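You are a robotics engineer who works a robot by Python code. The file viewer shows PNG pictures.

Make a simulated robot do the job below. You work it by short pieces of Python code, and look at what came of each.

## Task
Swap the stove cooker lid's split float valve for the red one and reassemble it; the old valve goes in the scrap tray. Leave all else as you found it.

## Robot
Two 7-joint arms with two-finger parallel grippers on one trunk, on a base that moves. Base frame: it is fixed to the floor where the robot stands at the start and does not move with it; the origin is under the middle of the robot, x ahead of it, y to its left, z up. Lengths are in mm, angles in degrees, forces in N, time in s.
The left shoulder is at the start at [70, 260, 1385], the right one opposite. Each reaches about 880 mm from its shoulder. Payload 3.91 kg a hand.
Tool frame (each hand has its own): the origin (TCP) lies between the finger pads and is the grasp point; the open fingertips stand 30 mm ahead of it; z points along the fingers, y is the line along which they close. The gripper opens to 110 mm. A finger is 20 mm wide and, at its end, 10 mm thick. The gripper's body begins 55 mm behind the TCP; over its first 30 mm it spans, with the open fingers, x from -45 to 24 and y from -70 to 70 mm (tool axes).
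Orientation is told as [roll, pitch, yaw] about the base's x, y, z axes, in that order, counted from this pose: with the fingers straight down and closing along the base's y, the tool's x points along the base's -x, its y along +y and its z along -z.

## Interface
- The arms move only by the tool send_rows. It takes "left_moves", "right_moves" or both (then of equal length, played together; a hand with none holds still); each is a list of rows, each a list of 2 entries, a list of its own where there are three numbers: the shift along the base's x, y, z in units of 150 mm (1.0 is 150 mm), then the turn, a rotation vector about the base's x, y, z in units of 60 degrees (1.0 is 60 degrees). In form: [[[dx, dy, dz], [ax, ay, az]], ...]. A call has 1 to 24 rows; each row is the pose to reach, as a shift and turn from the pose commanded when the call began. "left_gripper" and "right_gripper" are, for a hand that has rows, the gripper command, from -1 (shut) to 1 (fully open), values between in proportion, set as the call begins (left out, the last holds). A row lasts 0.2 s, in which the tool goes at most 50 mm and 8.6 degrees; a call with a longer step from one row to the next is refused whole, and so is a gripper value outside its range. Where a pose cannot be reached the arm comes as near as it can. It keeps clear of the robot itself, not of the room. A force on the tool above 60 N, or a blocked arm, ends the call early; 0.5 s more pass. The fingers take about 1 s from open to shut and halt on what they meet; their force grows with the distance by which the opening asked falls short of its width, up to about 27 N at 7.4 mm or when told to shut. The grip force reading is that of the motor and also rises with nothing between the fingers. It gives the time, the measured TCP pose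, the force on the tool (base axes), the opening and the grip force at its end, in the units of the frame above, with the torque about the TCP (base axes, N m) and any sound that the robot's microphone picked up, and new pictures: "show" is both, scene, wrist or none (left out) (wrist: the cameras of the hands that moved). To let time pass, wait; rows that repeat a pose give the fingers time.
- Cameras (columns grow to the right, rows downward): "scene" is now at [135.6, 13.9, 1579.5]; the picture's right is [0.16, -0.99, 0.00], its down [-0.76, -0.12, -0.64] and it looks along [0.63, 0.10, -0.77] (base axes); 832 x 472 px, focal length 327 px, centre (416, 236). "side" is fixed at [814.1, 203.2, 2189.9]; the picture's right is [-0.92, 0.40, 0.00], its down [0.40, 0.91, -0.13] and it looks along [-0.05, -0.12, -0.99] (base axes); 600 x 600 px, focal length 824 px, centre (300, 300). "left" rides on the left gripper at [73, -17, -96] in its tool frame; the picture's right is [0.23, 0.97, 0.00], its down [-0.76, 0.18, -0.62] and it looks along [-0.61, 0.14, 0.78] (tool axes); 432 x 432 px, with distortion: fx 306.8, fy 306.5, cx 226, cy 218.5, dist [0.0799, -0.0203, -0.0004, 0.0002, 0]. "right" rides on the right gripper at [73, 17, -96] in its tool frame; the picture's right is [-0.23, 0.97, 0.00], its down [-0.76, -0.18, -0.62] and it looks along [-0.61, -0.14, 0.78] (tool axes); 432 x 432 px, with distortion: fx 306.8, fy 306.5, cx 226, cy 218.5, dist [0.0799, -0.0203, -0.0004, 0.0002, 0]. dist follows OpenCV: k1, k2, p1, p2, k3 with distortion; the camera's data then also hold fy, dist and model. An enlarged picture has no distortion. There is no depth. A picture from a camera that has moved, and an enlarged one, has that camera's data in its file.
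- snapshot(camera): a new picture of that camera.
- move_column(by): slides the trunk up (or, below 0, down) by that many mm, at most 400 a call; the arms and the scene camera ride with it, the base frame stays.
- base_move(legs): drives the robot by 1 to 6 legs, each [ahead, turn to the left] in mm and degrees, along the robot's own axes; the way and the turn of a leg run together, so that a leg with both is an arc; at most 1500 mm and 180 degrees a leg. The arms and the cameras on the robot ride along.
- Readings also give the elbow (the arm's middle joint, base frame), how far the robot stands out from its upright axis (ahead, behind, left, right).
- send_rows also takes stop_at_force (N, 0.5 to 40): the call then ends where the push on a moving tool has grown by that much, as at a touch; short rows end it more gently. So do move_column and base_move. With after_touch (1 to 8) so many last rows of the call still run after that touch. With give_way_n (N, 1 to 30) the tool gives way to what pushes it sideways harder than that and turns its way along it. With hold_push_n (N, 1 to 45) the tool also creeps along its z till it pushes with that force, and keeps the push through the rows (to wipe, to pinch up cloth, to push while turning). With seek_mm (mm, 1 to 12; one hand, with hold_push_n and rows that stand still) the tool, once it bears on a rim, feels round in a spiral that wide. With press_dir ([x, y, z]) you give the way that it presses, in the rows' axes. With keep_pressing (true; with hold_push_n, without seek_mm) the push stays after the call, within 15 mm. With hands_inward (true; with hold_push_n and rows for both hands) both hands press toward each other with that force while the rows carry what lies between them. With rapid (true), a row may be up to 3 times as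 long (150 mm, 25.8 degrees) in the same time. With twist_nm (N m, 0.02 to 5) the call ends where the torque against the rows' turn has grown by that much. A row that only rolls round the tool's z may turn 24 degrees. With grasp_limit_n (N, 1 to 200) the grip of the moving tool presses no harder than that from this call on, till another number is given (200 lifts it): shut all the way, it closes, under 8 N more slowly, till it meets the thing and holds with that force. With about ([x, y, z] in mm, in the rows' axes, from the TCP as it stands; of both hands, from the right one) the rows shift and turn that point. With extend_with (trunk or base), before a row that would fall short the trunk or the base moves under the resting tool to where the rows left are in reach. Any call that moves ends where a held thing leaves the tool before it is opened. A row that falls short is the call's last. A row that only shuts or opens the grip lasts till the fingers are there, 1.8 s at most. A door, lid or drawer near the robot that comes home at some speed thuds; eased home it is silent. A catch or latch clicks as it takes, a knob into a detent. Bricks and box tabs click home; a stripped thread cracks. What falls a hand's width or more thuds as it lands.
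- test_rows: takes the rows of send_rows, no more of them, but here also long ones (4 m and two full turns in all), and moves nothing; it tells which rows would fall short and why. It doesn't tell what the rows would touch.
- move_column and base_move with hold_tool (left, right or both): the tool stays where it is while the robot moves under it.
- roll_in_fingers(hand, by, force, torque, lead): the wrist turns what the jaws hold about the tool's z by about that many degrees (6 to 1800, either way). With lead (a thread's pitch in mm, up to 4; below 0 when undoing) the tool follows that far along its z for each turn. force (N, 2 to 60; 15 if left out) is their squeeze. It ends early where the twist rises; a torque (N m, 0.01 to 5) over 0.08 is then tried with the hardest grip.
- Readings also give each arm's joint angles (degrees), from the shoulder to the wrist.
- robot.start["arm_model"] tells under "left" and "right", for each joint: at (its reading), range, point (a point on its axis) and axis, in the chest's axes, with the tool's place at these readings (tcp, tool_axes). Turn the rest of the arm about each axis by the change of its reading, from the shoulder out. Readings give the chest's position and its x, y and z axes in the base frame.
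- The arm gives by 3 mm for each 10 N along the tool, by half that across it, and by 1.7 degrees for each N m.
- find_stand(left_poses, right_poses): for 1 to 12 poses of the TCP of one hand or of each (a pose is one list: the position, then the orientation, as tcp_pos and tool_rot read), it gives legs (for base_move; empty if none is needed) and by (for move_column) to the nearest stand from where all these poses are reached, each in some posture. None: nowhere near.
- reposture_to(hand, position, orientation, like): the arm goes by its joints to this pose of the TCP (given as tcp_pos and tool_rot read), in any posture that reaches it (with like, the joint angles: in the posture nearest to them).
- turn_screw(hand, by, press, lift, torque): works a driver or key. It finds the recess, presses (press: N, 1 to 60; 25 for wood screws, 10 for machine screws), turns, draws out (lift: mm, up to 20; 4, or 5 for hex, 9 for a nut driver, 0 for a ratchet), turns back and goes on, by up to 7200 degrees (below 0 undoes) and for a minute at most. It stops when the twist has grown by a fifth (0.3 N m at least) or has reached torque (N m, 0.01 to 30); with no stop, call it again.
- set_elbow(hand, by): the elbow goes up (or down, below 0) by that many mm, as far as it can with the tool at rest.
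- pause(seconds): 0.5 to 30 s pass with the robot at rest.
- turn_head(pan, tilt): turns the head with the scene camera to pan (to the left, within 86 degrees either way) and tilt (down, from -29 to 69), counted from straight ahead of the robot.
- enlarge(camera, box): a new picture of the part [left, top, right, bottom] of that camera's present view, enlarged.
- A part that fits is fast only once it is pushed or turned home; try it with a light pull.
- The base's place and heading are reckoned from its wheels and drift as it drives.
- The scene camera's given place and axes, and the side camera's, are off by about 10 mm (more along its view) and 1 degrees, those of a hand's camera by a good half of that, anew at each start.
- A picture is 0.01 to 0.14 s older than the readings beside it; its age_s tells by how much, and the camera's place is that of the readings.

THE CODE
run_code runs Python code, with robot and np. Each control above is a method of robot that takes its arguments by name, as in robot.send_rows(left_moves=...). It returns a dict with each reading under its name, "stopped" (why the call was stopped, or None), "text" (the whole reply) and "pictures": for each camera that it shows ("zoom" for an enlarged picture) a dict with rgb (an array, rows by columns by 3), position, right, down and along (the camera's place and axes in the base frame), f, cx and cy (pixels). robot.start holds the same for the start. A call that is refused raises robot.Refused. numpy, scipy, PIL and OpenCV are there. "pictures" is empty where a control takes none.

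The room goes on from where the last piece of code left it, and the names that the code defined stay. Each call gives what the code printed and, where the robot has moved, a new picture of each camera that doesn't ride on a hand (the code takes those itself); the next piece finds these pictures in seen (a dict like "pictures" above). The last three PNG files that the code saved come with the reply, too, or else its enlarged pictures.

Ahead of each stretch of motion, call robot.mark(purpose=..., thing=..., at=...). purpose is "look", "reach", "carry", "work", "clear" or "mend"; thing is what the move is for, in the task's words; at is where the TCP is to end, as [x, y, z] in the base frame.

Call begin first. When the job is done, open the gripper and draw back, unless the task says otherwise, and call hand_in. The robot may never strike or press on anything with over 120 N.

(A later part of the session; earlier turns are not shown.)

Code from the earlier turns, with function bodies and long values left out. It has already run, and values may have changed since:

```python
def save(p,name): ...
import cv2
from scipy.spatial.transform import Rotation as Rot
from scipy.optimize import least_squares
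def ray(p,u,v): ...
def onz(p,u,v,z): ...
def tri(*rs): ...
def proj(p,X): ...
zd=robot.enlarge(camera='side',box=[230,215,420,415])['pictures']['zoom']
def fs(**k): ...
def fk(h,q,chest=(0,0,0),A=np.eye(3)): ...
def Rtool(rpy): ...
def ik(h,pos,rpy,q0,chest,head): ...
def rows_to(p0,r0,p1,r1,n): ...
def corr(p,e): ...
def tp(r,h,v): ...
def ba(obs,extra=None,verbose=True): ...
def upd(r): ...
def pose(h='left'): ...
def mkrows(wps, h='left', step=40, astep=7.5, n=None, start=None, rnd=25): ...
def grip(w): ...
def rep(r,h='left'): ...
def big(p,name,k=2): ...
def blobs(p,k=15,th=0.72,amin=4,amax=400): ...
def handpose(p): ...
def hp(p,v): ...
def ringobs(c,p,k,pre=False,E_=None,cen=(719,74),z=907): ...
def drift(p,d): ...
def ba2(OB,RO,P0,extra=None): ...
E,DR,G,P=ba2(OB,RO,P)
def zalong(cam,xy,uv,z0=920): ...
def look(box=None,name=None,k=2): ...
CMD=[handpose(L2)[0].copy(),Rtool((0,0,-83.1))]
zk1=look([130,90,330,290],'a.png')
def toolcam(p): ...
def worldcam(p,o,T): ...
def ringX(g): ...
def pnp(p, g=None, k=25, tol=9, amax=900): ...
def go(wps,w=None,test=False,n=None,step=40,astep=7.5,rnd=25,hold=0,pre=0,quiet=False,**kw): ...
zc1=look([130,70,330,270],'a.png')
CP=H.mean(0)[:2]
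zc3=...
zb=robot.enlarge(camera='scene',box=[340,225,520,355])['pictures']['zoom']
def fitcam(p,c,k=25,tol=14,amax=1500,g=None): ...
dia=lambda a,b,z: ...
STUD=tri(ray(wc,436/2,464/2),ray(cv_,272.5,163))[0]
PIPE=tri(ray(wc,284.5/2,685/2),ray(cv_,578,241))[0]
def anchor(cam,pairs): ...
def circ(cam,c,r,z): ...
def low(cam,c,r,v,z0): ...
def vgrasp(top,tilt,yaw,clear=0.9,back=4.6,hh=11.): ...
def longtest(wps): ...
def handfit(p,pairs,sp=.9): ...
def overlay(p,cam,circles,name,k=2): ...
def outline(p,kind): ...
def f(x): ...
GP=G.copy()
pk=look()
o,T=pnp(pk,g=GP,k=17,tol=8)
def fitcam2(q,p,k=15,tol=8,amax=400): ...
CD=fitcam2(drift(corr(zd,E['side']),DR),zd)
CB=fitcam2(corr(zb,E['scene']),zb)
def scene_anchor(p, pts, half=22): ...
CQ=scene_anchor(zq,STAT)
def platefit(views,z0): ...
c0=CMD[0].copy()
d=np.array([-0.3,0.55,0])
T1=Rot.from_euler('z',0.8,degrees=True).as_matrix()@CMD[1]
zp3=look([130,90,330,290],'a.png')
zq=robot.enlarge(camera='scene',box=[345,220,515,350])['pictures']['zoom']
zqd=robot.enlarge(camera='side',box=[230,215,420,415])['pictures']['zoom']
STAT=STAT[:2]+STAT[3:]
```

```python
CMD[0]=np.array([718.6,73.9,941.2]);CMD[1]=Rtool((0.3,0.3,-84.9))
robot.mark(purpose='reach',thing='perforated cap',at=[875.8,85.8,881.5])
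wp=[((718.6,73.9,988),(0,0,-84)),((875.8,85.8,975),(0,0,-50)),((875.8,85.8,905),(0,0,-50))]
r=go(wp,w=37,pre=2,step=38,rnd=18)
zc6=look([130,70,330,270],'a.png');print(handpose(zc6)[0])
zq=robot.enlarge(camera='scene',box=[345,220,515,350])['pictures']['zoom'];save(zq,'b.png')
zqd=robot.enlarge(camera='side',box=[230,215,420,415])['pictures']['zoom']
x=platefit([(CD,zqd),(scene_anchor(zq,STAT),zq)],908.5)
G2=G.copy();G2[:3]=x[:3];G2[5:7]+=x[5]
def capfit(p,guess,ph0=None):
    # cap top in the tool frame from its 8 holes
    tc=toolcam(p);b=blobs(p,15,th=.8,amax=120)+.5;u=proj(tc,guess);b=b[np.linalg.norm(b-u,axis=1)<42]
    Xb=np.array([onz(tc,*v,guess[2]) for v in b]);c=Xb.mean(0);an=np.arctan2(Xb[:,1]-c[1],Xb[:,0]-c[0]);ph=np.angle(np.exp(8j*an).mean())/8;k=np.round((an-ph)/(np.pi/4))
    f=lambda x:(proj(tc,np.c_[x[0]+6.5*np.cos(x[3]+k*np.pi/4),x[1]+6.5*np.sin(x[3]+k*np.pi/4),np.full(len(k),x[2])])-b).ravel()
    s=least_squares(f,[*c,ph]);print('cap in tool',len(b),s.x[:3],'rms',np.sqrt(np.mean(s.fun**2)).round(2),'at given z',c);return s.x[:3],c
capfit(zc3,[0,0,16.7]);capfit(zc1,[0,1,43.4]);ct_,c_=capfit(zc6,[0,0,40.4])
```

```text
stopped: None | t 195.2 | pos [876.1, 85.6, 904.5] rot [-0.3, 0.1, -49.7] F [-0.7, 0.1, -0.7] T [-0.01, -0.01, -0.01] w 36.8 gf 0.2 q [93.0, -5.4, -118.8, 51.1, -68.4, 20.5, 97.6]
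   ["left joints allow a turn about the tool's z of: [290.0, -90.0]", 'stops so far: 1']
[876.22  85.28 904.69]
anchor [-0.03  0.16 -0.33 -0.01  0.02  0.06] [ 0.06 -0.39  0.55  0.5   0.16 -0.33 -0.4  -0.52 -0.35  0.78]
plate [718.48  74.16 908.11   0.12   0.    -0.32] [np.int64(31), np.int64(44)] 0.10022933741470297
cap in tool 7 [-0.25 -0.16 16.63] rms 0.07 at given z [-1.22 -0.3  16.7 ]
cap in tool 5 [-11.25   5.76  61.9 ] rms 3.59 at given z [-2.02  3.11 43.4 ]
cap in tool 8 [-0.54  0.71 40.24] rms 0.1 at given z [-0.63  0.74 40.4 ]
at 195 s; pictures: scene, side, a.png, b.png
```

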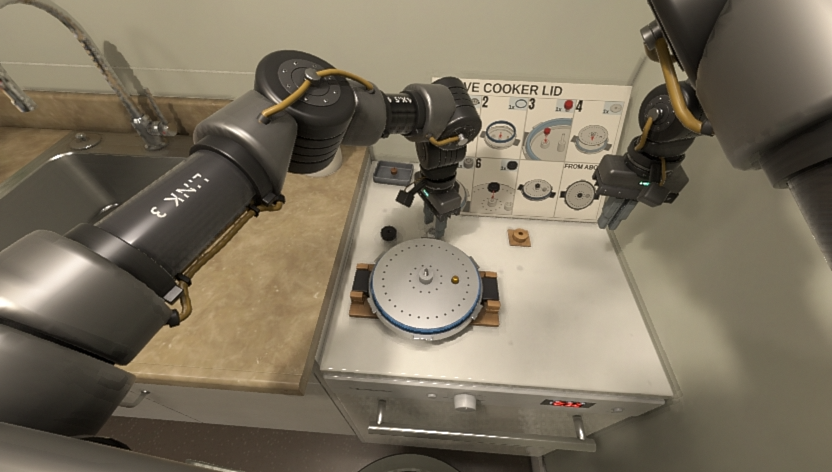

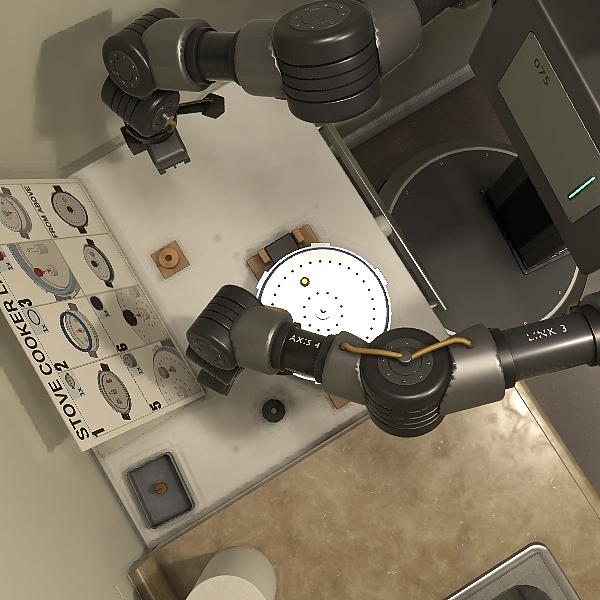

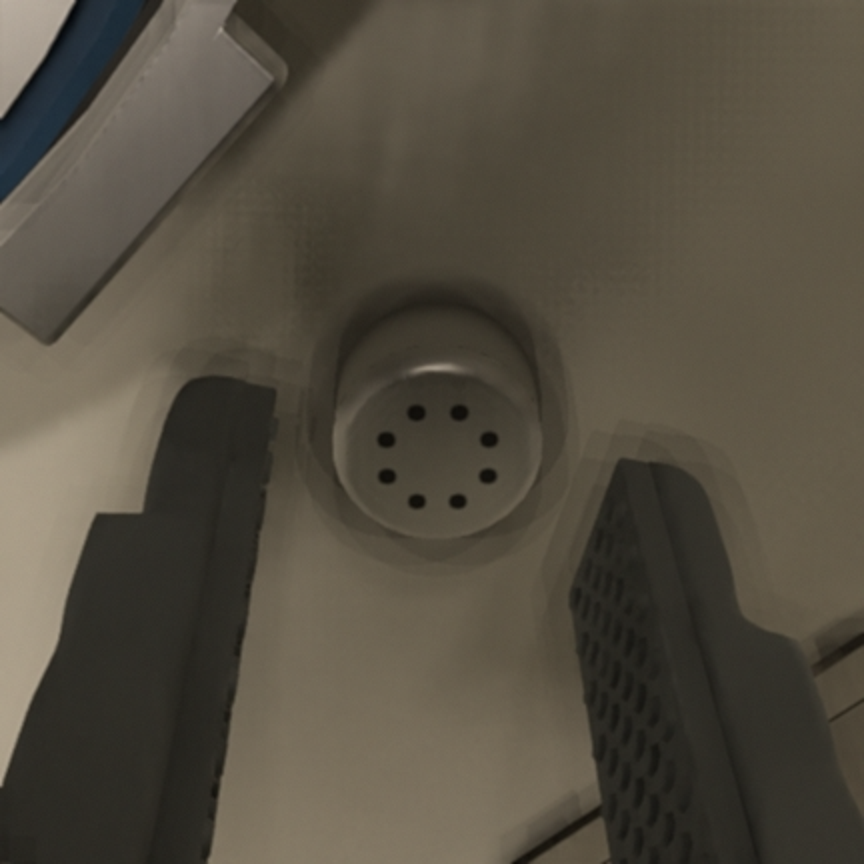

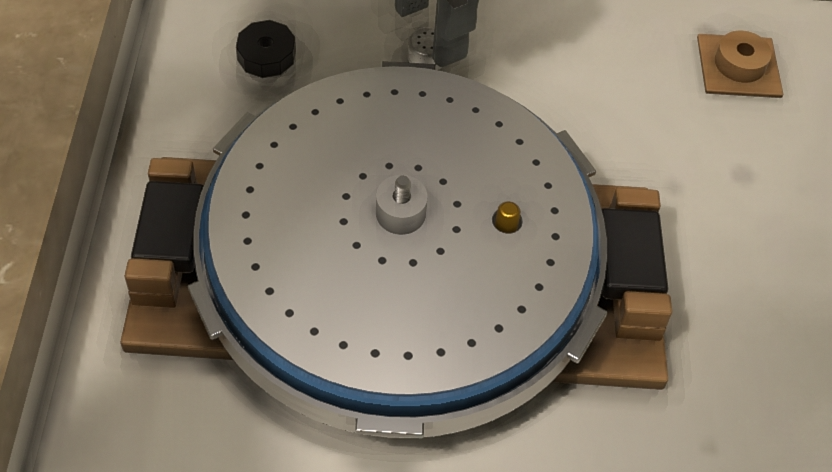

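```python
Tc0=Rtool((0,0,-50))
r=go([(CMD[0]+Tc0@np.array([-0.4,0.5,23.5]),Tc0)],n=3)
r=upd(robot.send_rows(left_moves=[[[0,0,0],[0,0,0]]],left_gripper=-1));rep(r)
zc7=look([130,90,330,290]);capfit(zc7,[0,0,16.7])
if 22<r['left_gripper_width']<26:
    robot.mark(purpose='carry',thing='perforated cap',at=[726,19.5,941.5])
    wp=[((CMD[0][0],CMD[0][1],975),Tc0),((726.1,19.55,985),Tc0),((726.1,19.55,955),Tc0)]
    r=go(wp,step=34,rnd=16)
    pk=look();o,T=pnp(pk,g=G2,k=17,tol=6)
    zc8=look([130,90,330,290],'a.png');ct_,_=capfit(zc8,[0,0,16.7])
    print('cap top',o+T@ct_,'bottom',o+T@(ct_+[0,0,16]),'target',CP,PIPE)
```

```text
stopped: None | t 196.1 | pos [876.3, 86.3, 881.0] rot [-0.2, 0.0, -49.8] F [0.3, -0.1, 0.4] T [-0.01, 0.03, -0.03] w 36.8 gf 0.0 q [90.4, -6.3, -119.9, 48.5, -66.8, 19.8, 96.5]
   ["left joints allow a turn about the tool's z of: [290.0, -90.0]", 'stops so far: 1']
stopped: None | t 196.9 | pos [876.5, 86.2, 880.8] rot [-0.2, 0.0, -49.8] F [0.5, -0.1, 0.8] T [-0.01, 0.02, 0.01] w 23.6 gf 27.2 q [90.4, -6.4, -119.9, 48.4, -66.8, 19.9, 96.5]
   ["left joints allow a turn about the tool's z of: [290.0, -90.0]", 'stops so far: 1']
cap in tool 8 [ 0.11 -0.15 16.48] rms 0.04 at given z [-0.04 -0.11 16.7 ]
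stopped: None | t 199.4 | pos [726.1, 19.7, 954.7] rot [-0.2, 0.0, -49.8] F [-0.3, 0.0, 0.2] T [0.0, 0.02, 0.01] w 23.6 gf 27.2 q [101.7, -2.4, -110.0, 94.4, -68.5, 10.2, 134.5]
   ["left joints allow a turn about the tool's z of: [320.0, -40.0]", 'stops so far: 1']
pnp n 23 med 0.05 tcp [725.75  18.47 954.53] rpy [ -0.12  -0.12 -49.77] tip [725.74  18.38 924.53]
cap in tool 5 [-11.72   1.47  30.62] rms 3.99 at given z [-3.14 -0.64 16.7 ]
cap top [734.44  10.38 923.93] bottom [734.43  10.33 907.94] target [726.03  19.48] [726.26  19.7  918.07]
at 199 s; pictures: scene, side, a.png
```

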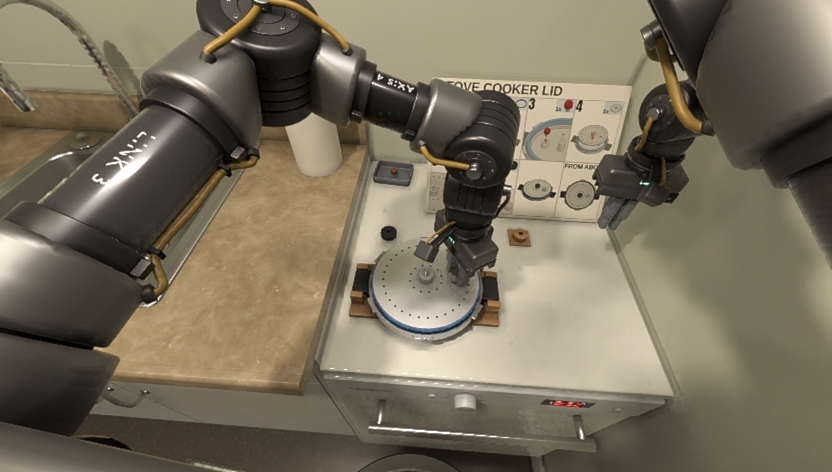

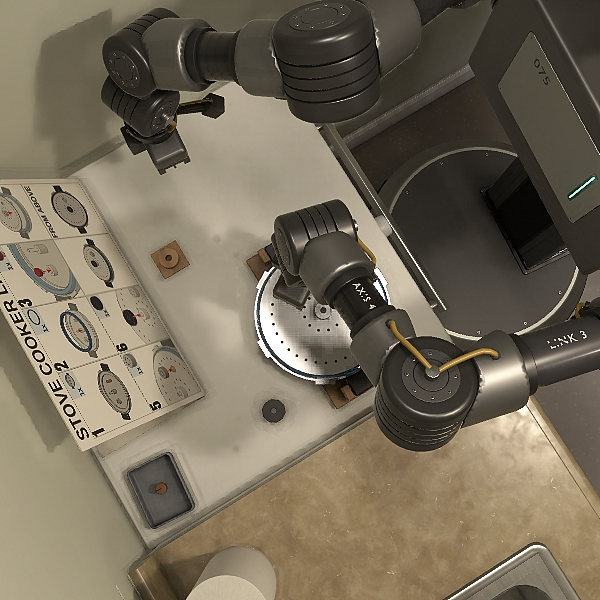

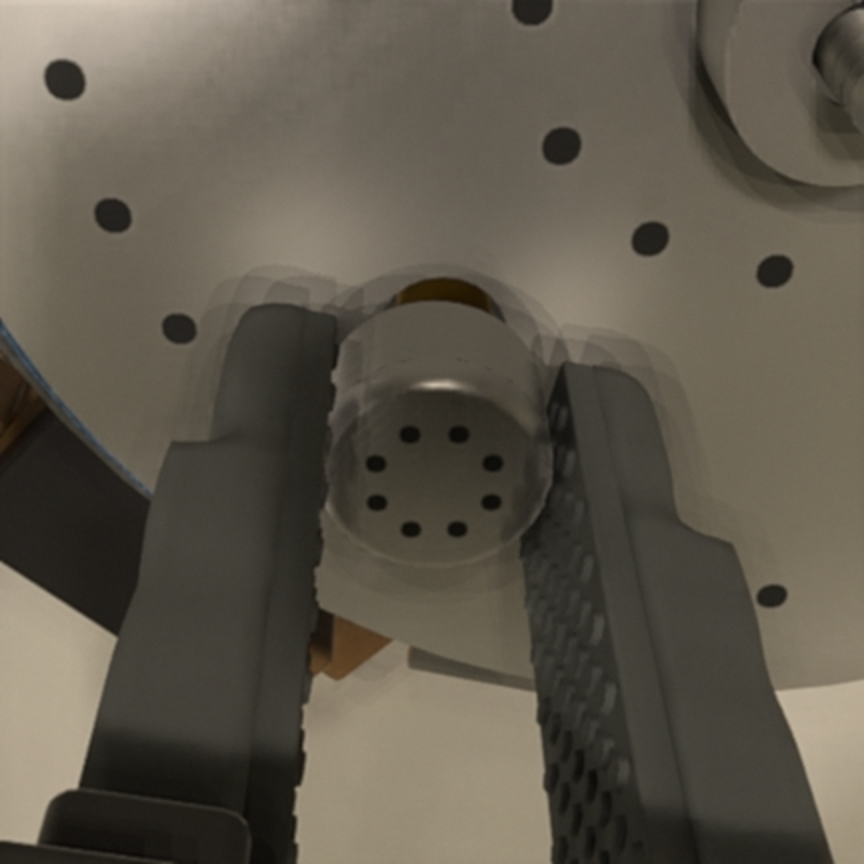

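```python
ct_=np.array([0.1,-0.15,16.5]);bot=o+T@(ct_+[0,0,16]);d=np.r_[np.array([726.1,19.55])-bot[:2],0];print(bot,d)
c0=CMD[0].copy()
robot.mark(purpose='work',thing='perforated cap',at=[726,19.5,941.3])
r=go([(c0+d+[0,0,-2],Tc0),(c0+d+[0,0,-19],Tc0)],n=10,rnd=1,stop_at_force=15)
pk=look();o,T=pnp(pk,g=G2,k=17,tol=6)
zc9=look([130,90,330,290],'a.png');capfit(zc9,[0,0,16.7])
print('cap top',o+T@ct_)
```

```text
[725.56  18.35 922.03] [0.54 1.2  0.  ]
stopped: None | t 201.6 | pos [726.8, 20.2, 940.8] rot [-0.2, -0.2, -49.7] F [2.2, -0.5, 10.7] T [0.01, 0.02, 0.01] w 23.6 gf 26.9 q [100.1, -2.4, -110.8, 93.8, -67.8, 8.7, 133.9]
   ["left joints allow a turn about the tool's z of: [320.0, -40.0]", 'heard: snap', 'stops so far: 1']
pnp n 23 med 0.06 tcp [726.5   19.82 941.05] rpy [ -0.13  -0.28 -49.74] tip [726.54  19.66 911.05]
cap in tool 6 [-7.71  1.78 24.9 ] rms 4.95 at given z [-1.99  0.33 16.7 ]
cap top [726.34  19.71 924.55]
at 202 s; pictures: scene, side, a.png
```

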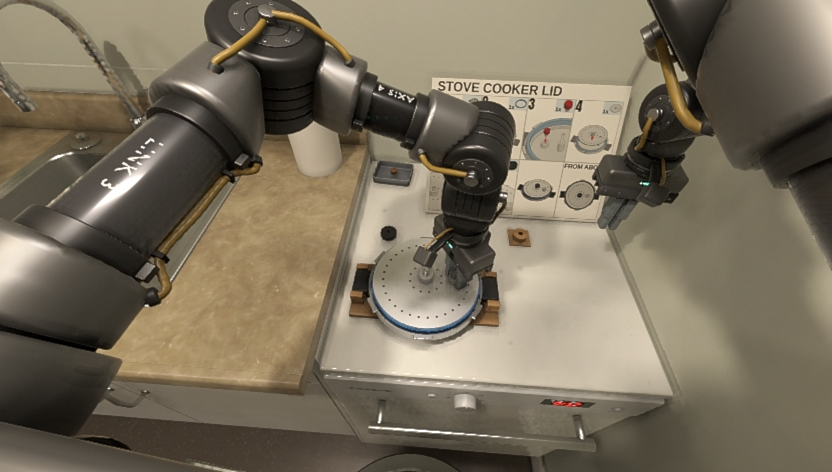

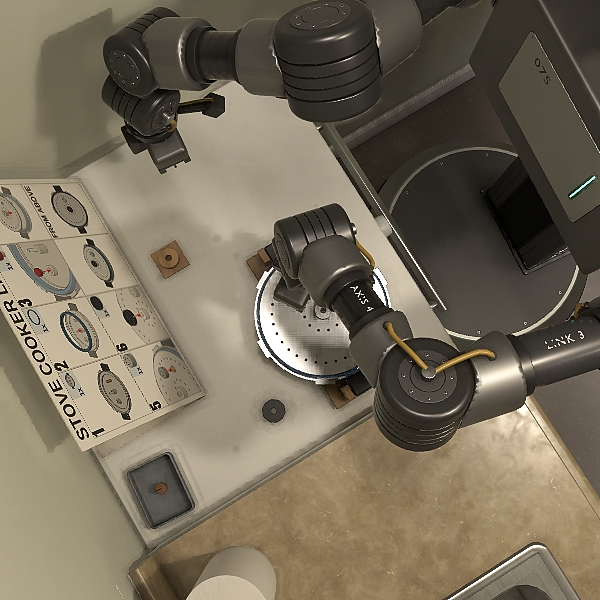

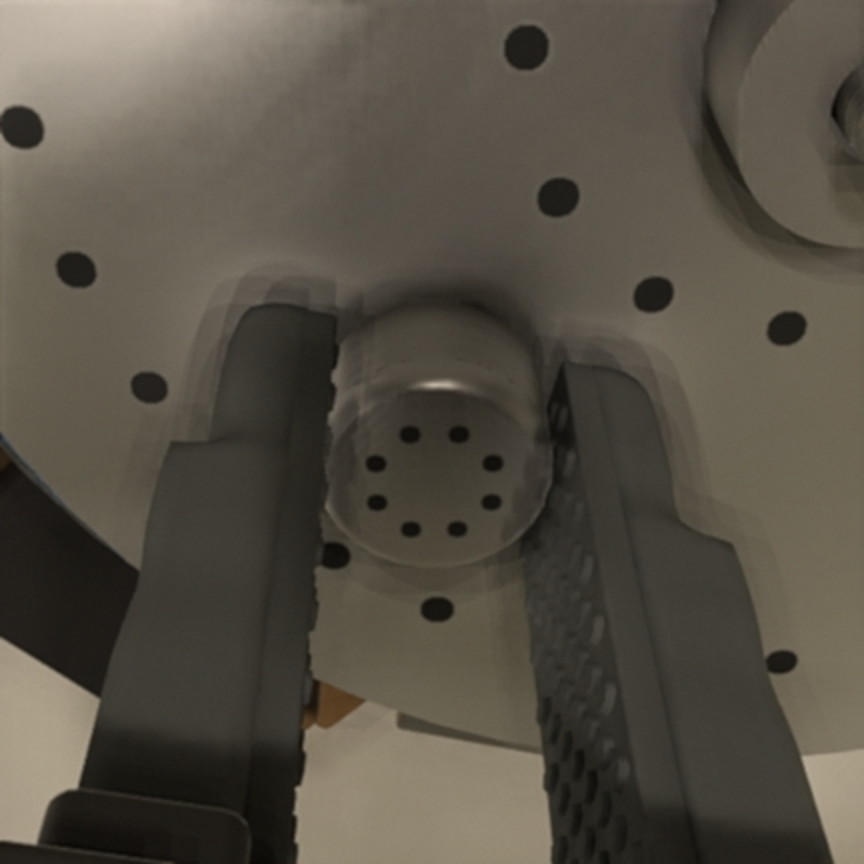

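```python
robot.mark(purpose='clear',thing='perforated cap',at=[726,19.6,941])
r=go([(CMD[0]+[0,0,4.6],Tc0)],n=1)
CMD[0]=np.array([726.3,19.7,CMD[0][2]+0.3])
robot.mark(purpose='reach',thing='lid knob',at=[850.5,185.5,884.5])
wp=[((726.3,19.7,992),Tc0),((850.5,185.5,985),(0,0,-30)),((850.5,185.5,910),(0,0,-30))]
r=go(wp,w=50,pre=2,step=38,rnd=18)
zk5=look([130,70,330,270],'a.png');print(handpose(zk5)[0])
zq=robot.enlarge(camera='scene',box=[345,220,515,350])['pictures']['zoom'];save(zq,'b.png')
zqd=robot.enlarge(camera='side',box=[230,215,420,415])['pictures']['zoom']
x=platefit([(CD,zqd),(scene_anchor(zq,STAT),zq)],908.5)
G2=G.copy();G2[:3]=x[:3];G2[5:7]+=x[5]
```

```text
stopped: None | t 202.1 | pos [727.0, 20.2, 941.0] rot [-0.2, -0.2, -49.7] F [2.4, -1.7, 0.5] T [-0.01, -0.08, 0.06] w 23.5 gf 27.2 q [100.2, -2.3, -110.7, 94.0, -68.0, 8.7, 134.1]
   ["left joints allow a turn about the tool's z of: [320.0, -40.0]", 'stops so far: 1']
stopped: None | t 205.4 | pos [850.1, 186.6, 910.2] rot [-0.1, -0.3, -30.0] F [0.7, 0.3, 0.9] T [-0.01, 0.02, -0.03] w 49.5 gf 0.1 q [96.4, 11.6, -119.2, 73.1, -64.7, 13.9, 120.6]
   ["left joints allow a turn about the tool's z of: [310.0, -60.0]", 'stops so far: 1']
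[851.47 185.62 909.65]
anchor [ 0.03  0.28 -0.14 -0.01  0.01  0.05] [ 0.38 -0.68  0.27  0.56 -0.22 -0.38 -0.41  0.58]
plate [718.48  74.11 907.92   0.06   0.02  -0.34] [np.int64(44), np.int64(44)] 0.07796557667796833
at 205 s; pictures: scene, side, a.png, b.png
```

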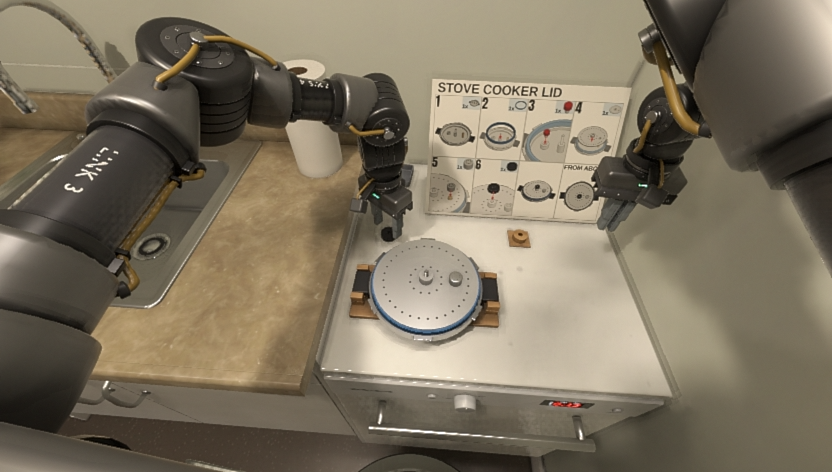

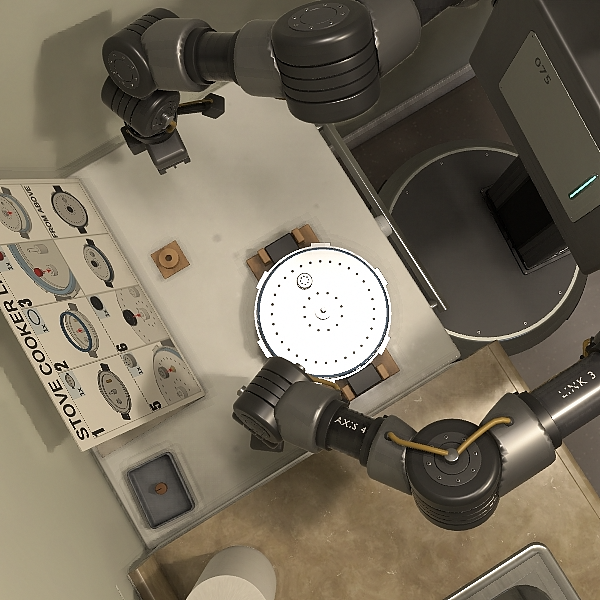

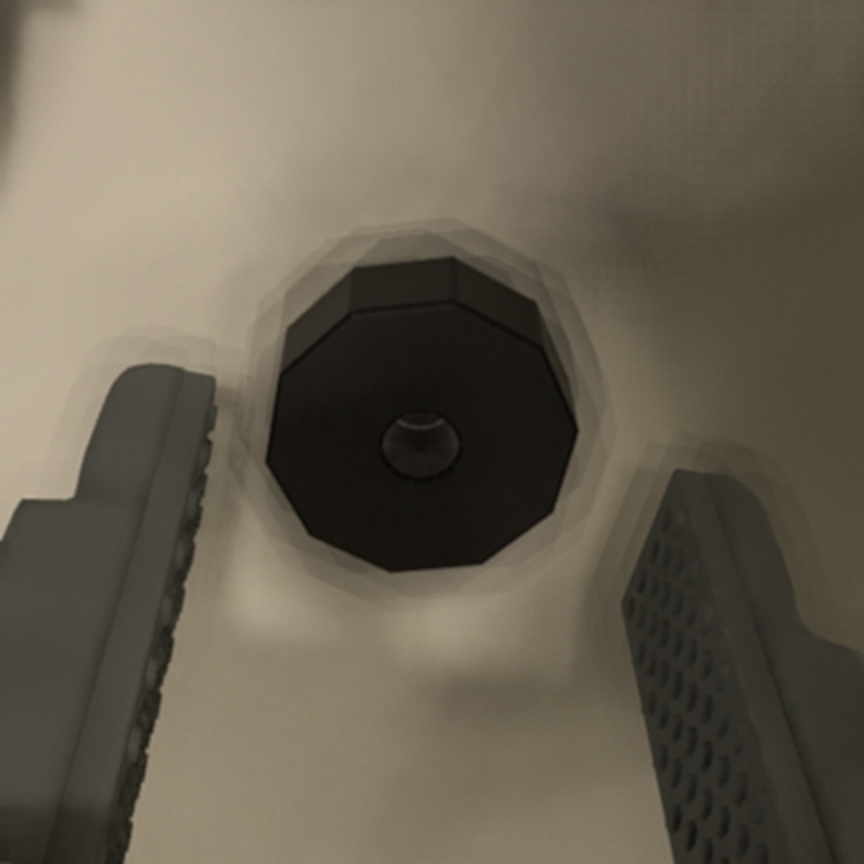

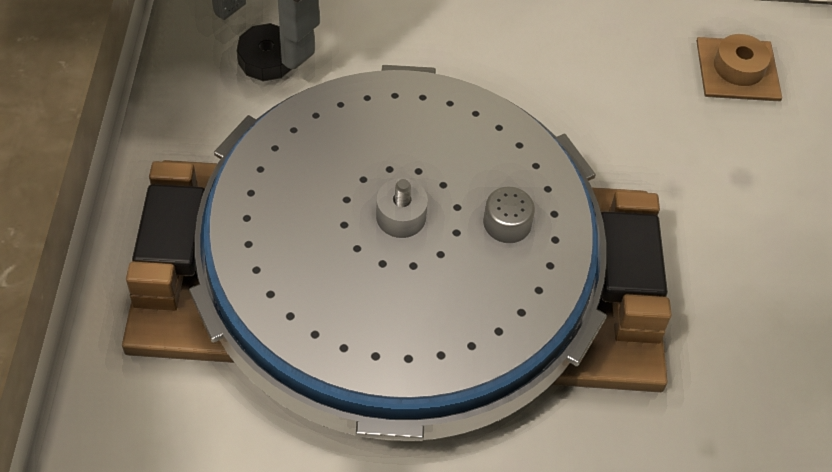

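```python
def knobfit(p,uv,guess,R=None):
    tc=toolcam(p);uv=np.array(uv)/2.;Xb=np.array([onz(tc,*v,guess) for v in uv]);c=Xb.mean(0);an=np.arctan2(Xb[:,1]-c[1],Xb[:,0]-c[0]);ph=np.angle(np.exp(10j*an).mean())/10;k=np.round((an-ph)/(np.pi/5))
    if R is None:
        print('knob',c,'R',np.linalg.norm(Xb-c,axis=1).mean(),'ph',np.degrees(ph));return np.linalg.norm(Xb-c,axis=1).mean()
    f=lambda x:(proj(tc,np.c_[x[0]+R*np.cos(x[3]+k*np.pi/5),x[1]+R*np.sin(x[3]+k*np.pi/5),np.full(len(k),x[2])])-uv).ravel()
    s=least_squares(f,[*c,ph]);print('knob in tool',s.x[:3],'ph',np.degrees(s.x[3]),'rms',np.sqrt(np.mean(s.fun**2)).round(2),'at given z',c);return s.x[:3],c
KR=knobfit(zk1,[(356,334),(477,323),(579,373),(614,468),(581,553),(498,605),(394,613),(302,572),(255,492),(272,401)],17.5)
kt,kc=knobfit(zk5,[(352,314),(455,302),(544,348),(577,431),(552,512),(481,563),(391,573),(309,535),(267,461),(281,376)],43.2,KR)
Tk=Rtool((0,0,-30))
k_=(kt+kc)/2
r=go([(CMD[0]+Tk@(k_-[0,0,17.5]),Tk)],n=3)
zk6=look([130,90,330,290],'a.png')
r=upd(robot.send_rows(left_moves=[[[0,0,0],[0,0,0]]],left_gripper=-1));rep(r)
zk7=look([130,90,330,290],'b.png')
```

```text
knob [-0.16 -0.25 17.5 ] R 18.869894696003296 ph 0.2036925686725361
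knob in tool [-1.45 -1.09 43.89] ph -0.9482879241603798 rms 0.36 at given z [-1.06 -1.19 43.2 ]
stopped: None | t 206.3 | pos [850.6, 184.2, 882.4] rot [0.0, -0.3, -30.0] F [-0.3, -0.1, 0.1] T [-0.01, -0.03, -0.02] w 49.5 gf 0.0 q [93.6, 10.8, -119.6, 71.0, -63.2, 12.3, 119.8]
   ["left joints allow a turn about the tool's z of: [300.0, -60.0]", 'stops so far: 1']
stopped: None | t 207.5 | pos [850.3, 184.2, 882.2] rot [-0.1, -0.3, -30.0] F [-0.2, 0.4, 1.5] T [0.02, 0.05, -0.01] w 37.1 gf 27.3 q [93.5, 10.9, -119.6, 71.1, -63.2, 12.3, 119.8]
   ["left joints allow a turn about the tool's z of: [300.0, -60.0]", 'stops so far: 1']
at 208 s; pictures: scene, side, a.png, b.png
```

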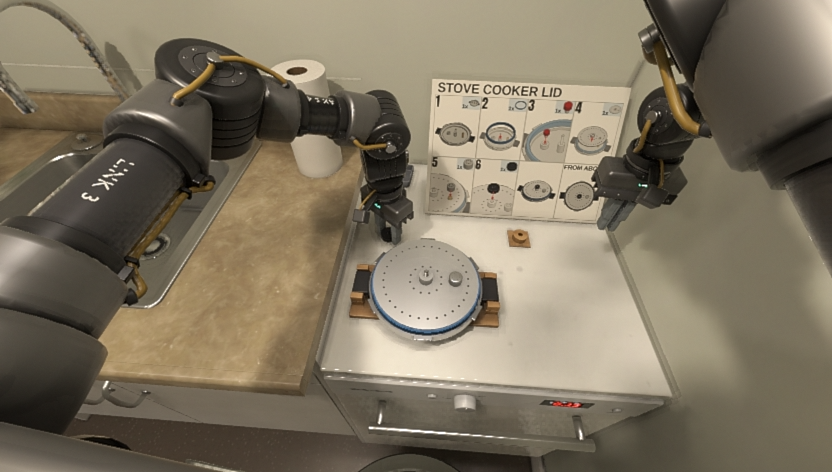

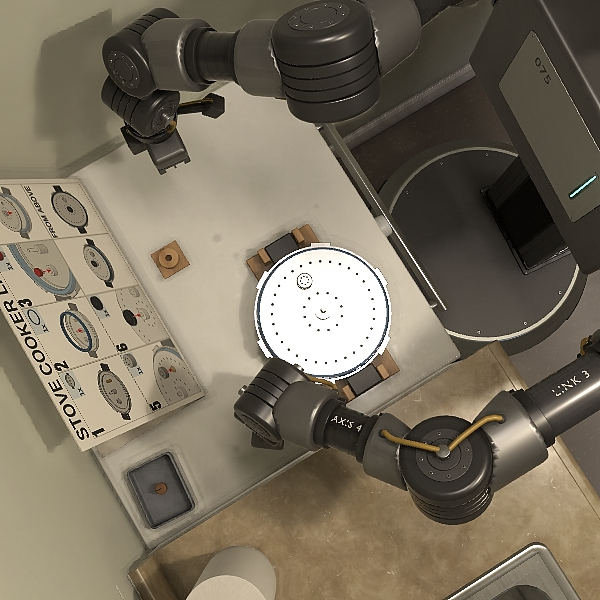

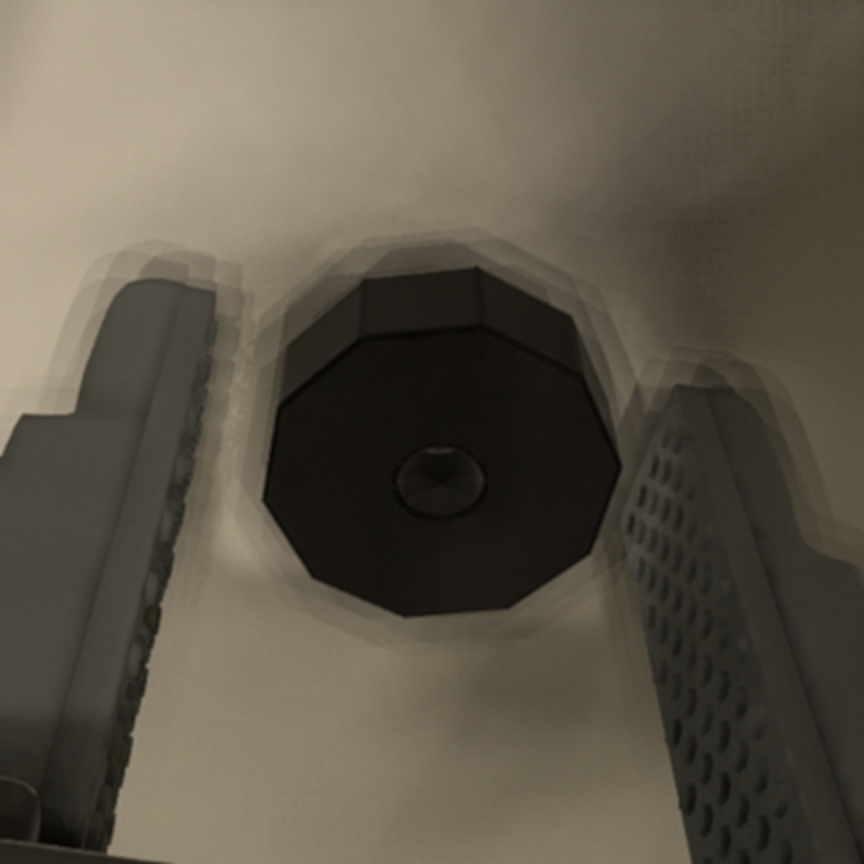

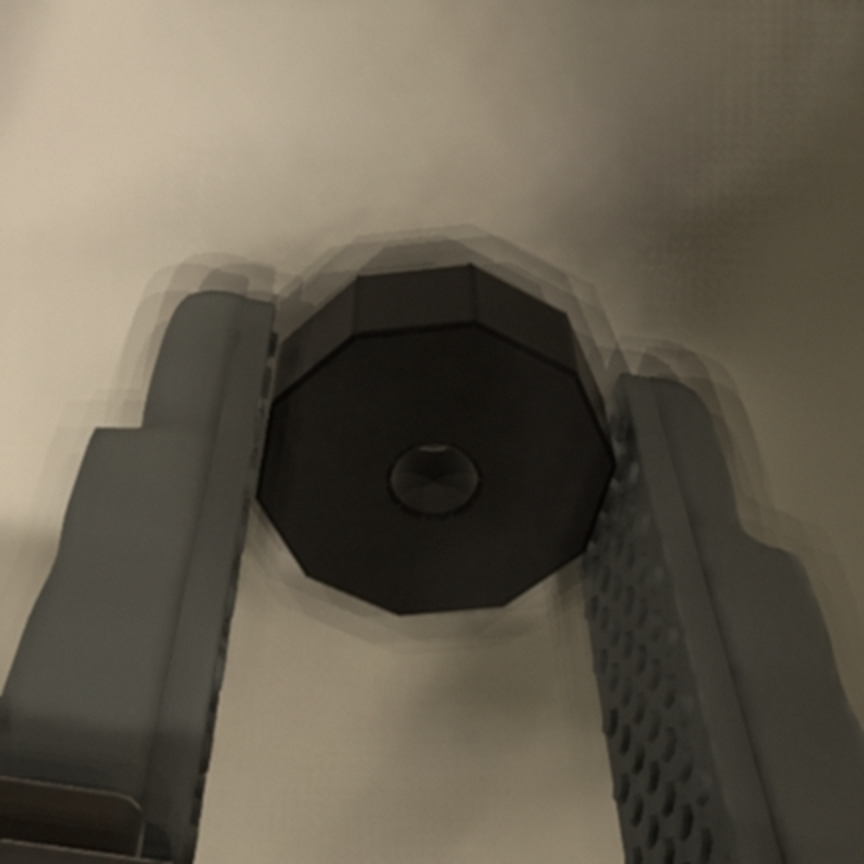

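```python
kt,kc=knobfit(zk7,[(356,335),(475,322),(577,370),(615,465),(585,551),(502,606),(400,615),(307,575),(258,495),(273,403)],17.5,KR)
robot.mark(purpose='carry',thing='lid knob',at=[718.3,74,965])
CMD[0]=np.array([850.4,184.6,883.3])
wp=[((850.4,184.6,990),Tk),((718.3,74,1004),Tk),((718.3,74,978),Tk)]
r=go(wp,step=34,rnd=15)
pk=look();o,T=pnp(pk,g=G2,k=17,tol=6)
zk8=look([130,90,330,290],'a.png')
print('knob bottom',o+T@np.array([kc[0],kc[1],35.5]),'stud',STUD)
```

```text
knob in tool [-0.13 -0.04 17.46] ph -0.9869283511298231 rms 0.61 at given z [-0.16 -0.03 17.5 ]
stopped: None | t 210.0 | pos [718.1, 73.0, 977.5] rot [-0.1, -0.2, -29.9] F [-0.4, -0.2, -0.7] T [0.01, 0.01, 0.02] w 37.1 gf 27.2 q [105.5, 5.9, -110.1, 104.6, -68.2, 10.2, 155.5]
   ["left joints allow a turn about the tool's z of: [340.0, -20.0]", 'stops so far: 1']
pnp n 31 med 0.04 tcp [717.82  73.39 978.84] rpy [ -0.02  -0.27 -29.95] tip [717.93  73.31 948.85]
knob bottom [718.08  73.19 943.35] stud [718.24  73.84 937.42]
at 210 s; pictures: scene, side, a.png
```

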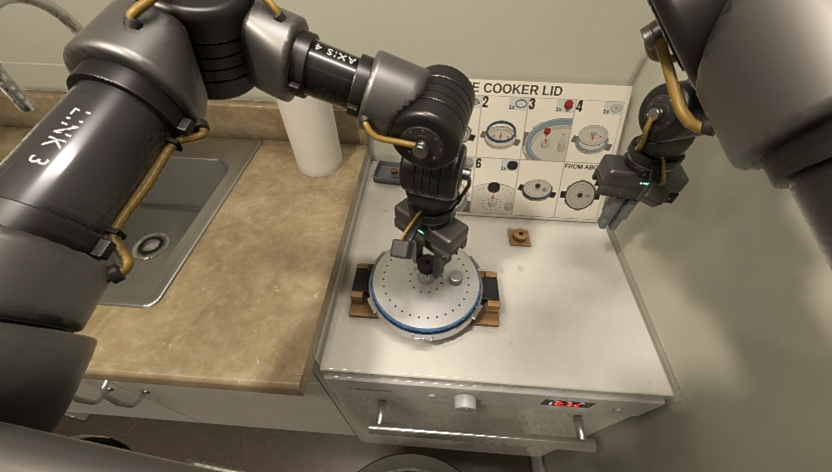

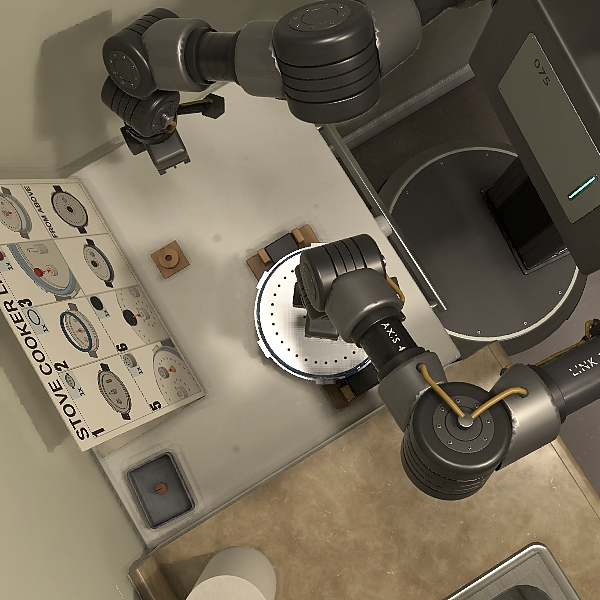

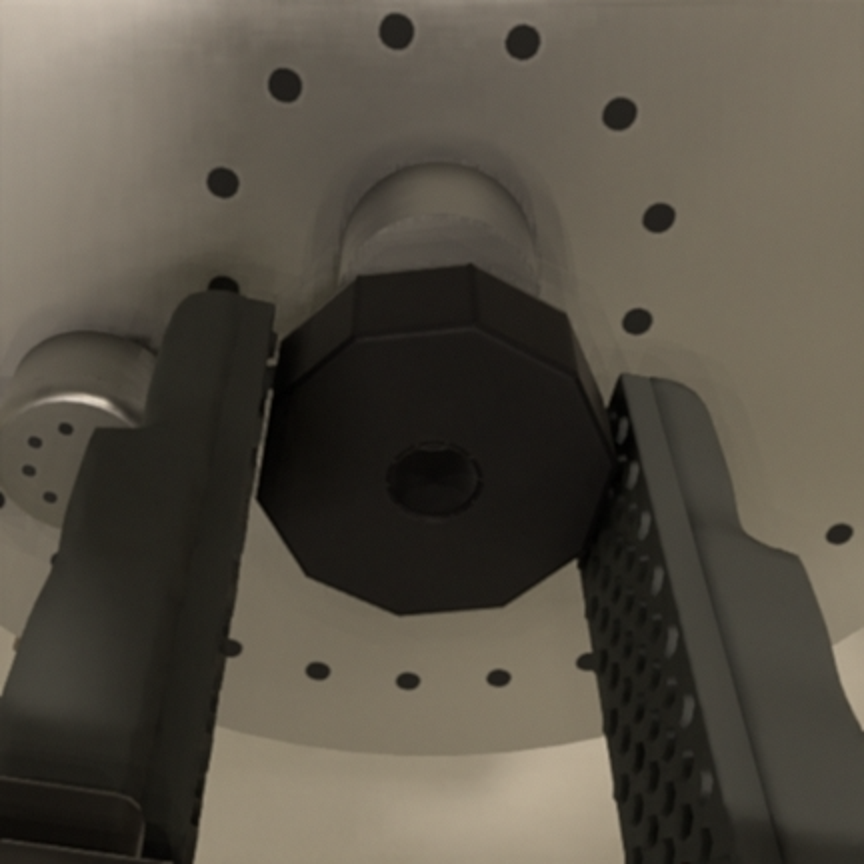

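```python
c0=CMD[0].copy();d=np.array([0.15,0.65,0])
r=go([(c0+d+[0,0,-3],Tk),(c0+d+[0,0,-17],Tk)],n=9,rnd=1,stop_at_force=4)
pk=look();o,T=pnp(pk,g=G2,k=17,tol=6)
zk9=look([130,90,330,290],'a.png')
print('knob bottom',o+T@np.array([kc[0],kc[1],35.5]),'stud',STUD)
```

```text
stopped: stopped in row 9 (left hand): the force on the tool changed by as much as was asked; the commanded pose now lies on the row's line, as far along as the tool got | t 212.3 | pos [718.9, 73.9, 963.3] rot [-0.1, -0.2, -29.9] F [0.5, -0.9, 0.1] T [-0.01, -0.02, -0.03] w 37.1 gf 27.1 q [103.7, 5.8, -111.0, 103.9, -67.7, 8.5, 154.8]
   ["left joints allow a turn about the tool's z of: [340.0, -20.0]", 'stops so far: 1', "stopped in row 9 (left hand): the force on the tool changed by as much as was asked; the commanded pose now lies on the row's line, as far along as the tool got"]
pnp n 29 med 0.05 tcp [718.49  74.11 963.43] rpy [  0.02  -0.23 -29.97] tip [718.61  74.06 933.43]
knob bottom [718.75  73.94 927.93] stud [718.24  73.84 937.42]
at 212 s; pictures: scene, side, a.png
```

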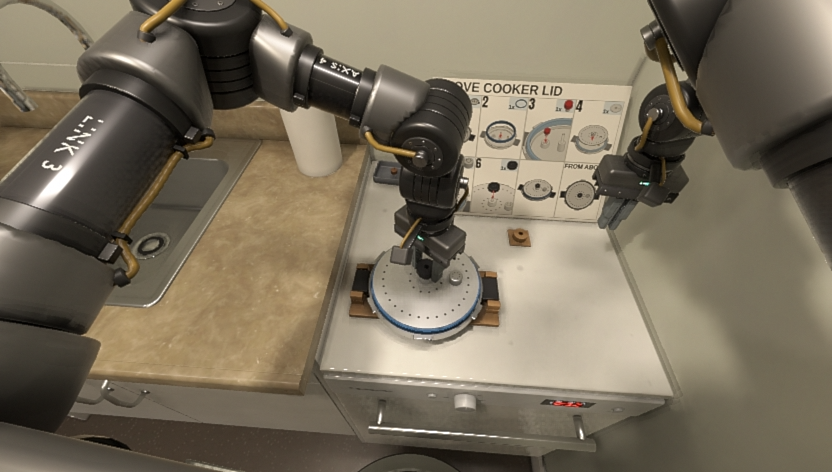

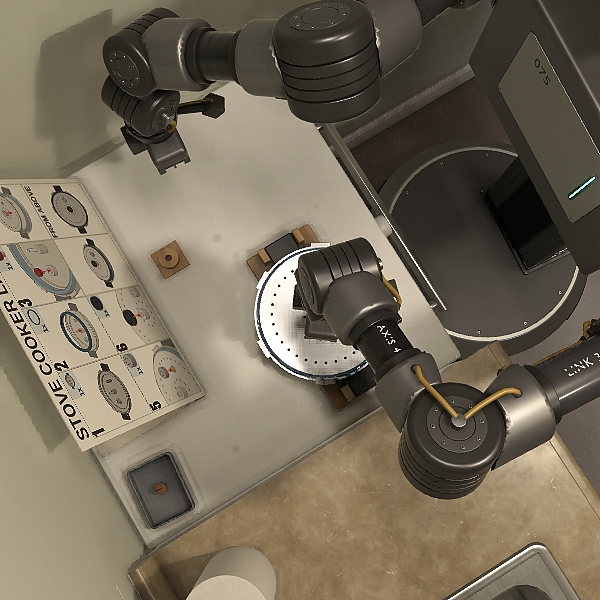

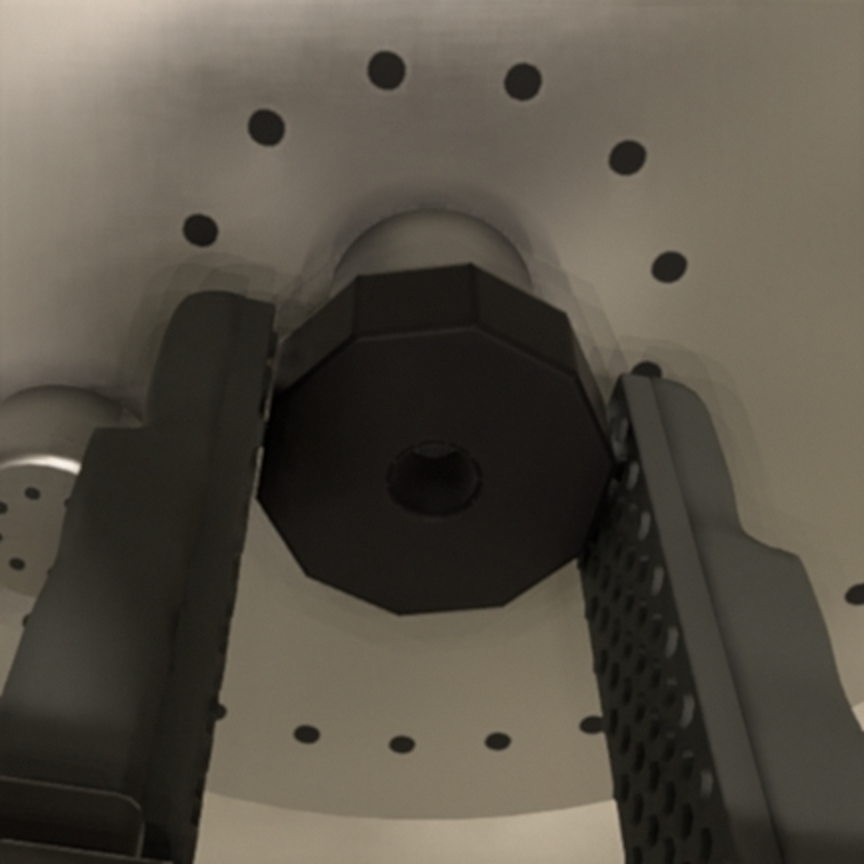

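```python
def rollrows(deg,per=23.5,dz=0):
    n=int(np.ceil(abs(deg)/per+1));w=np.ones(n);w[0]=.55;w[-1]=.45;s=np.cumsum(w)/w.sum()
    return [[[0,0,dz*t/150],[0,0,deg*t/60]] for t in s]
robot.mark(purpose='work',thing='lid knob',at=[718.3,74,962])
rows=rollrows(-324);print(len(rows),robot.test_rows(left_moves=rows)['text'])
r=upd(robot.send_rows(left_moves=rows,hold_push_n=3,twist_nm=0.3));rep(r)
pk=look();o,T=pnp(pk,g=G2,k=17,tol=6)
zk9=look([130,90,330,290],'a.png')
```

```text
15 every row is in reach
stopped: None | t 216.0 | pos [719.3, 76.9, 961.3] rot [-0.1, -0.3, 6.0] F [0.2, 1.1, 3.8] T [-0.01, 0.04, 0.04] w 37.1 gf 27.0 q [119.9, -4.9, -137.7, 106.8, -35.1, 16.2, -159.8]
   ["left joints allow a turn about the tool's z of: [10.0, -340.0]", 'stops so far: 1']
pnp n 24 med 0.06 tcp [718.37  74.09 962.33] rpy [ 0.02 -0.3   6.09] tip [718.52  74.11 932.33]
at 216 s; pictures: scene, side, a.png
```

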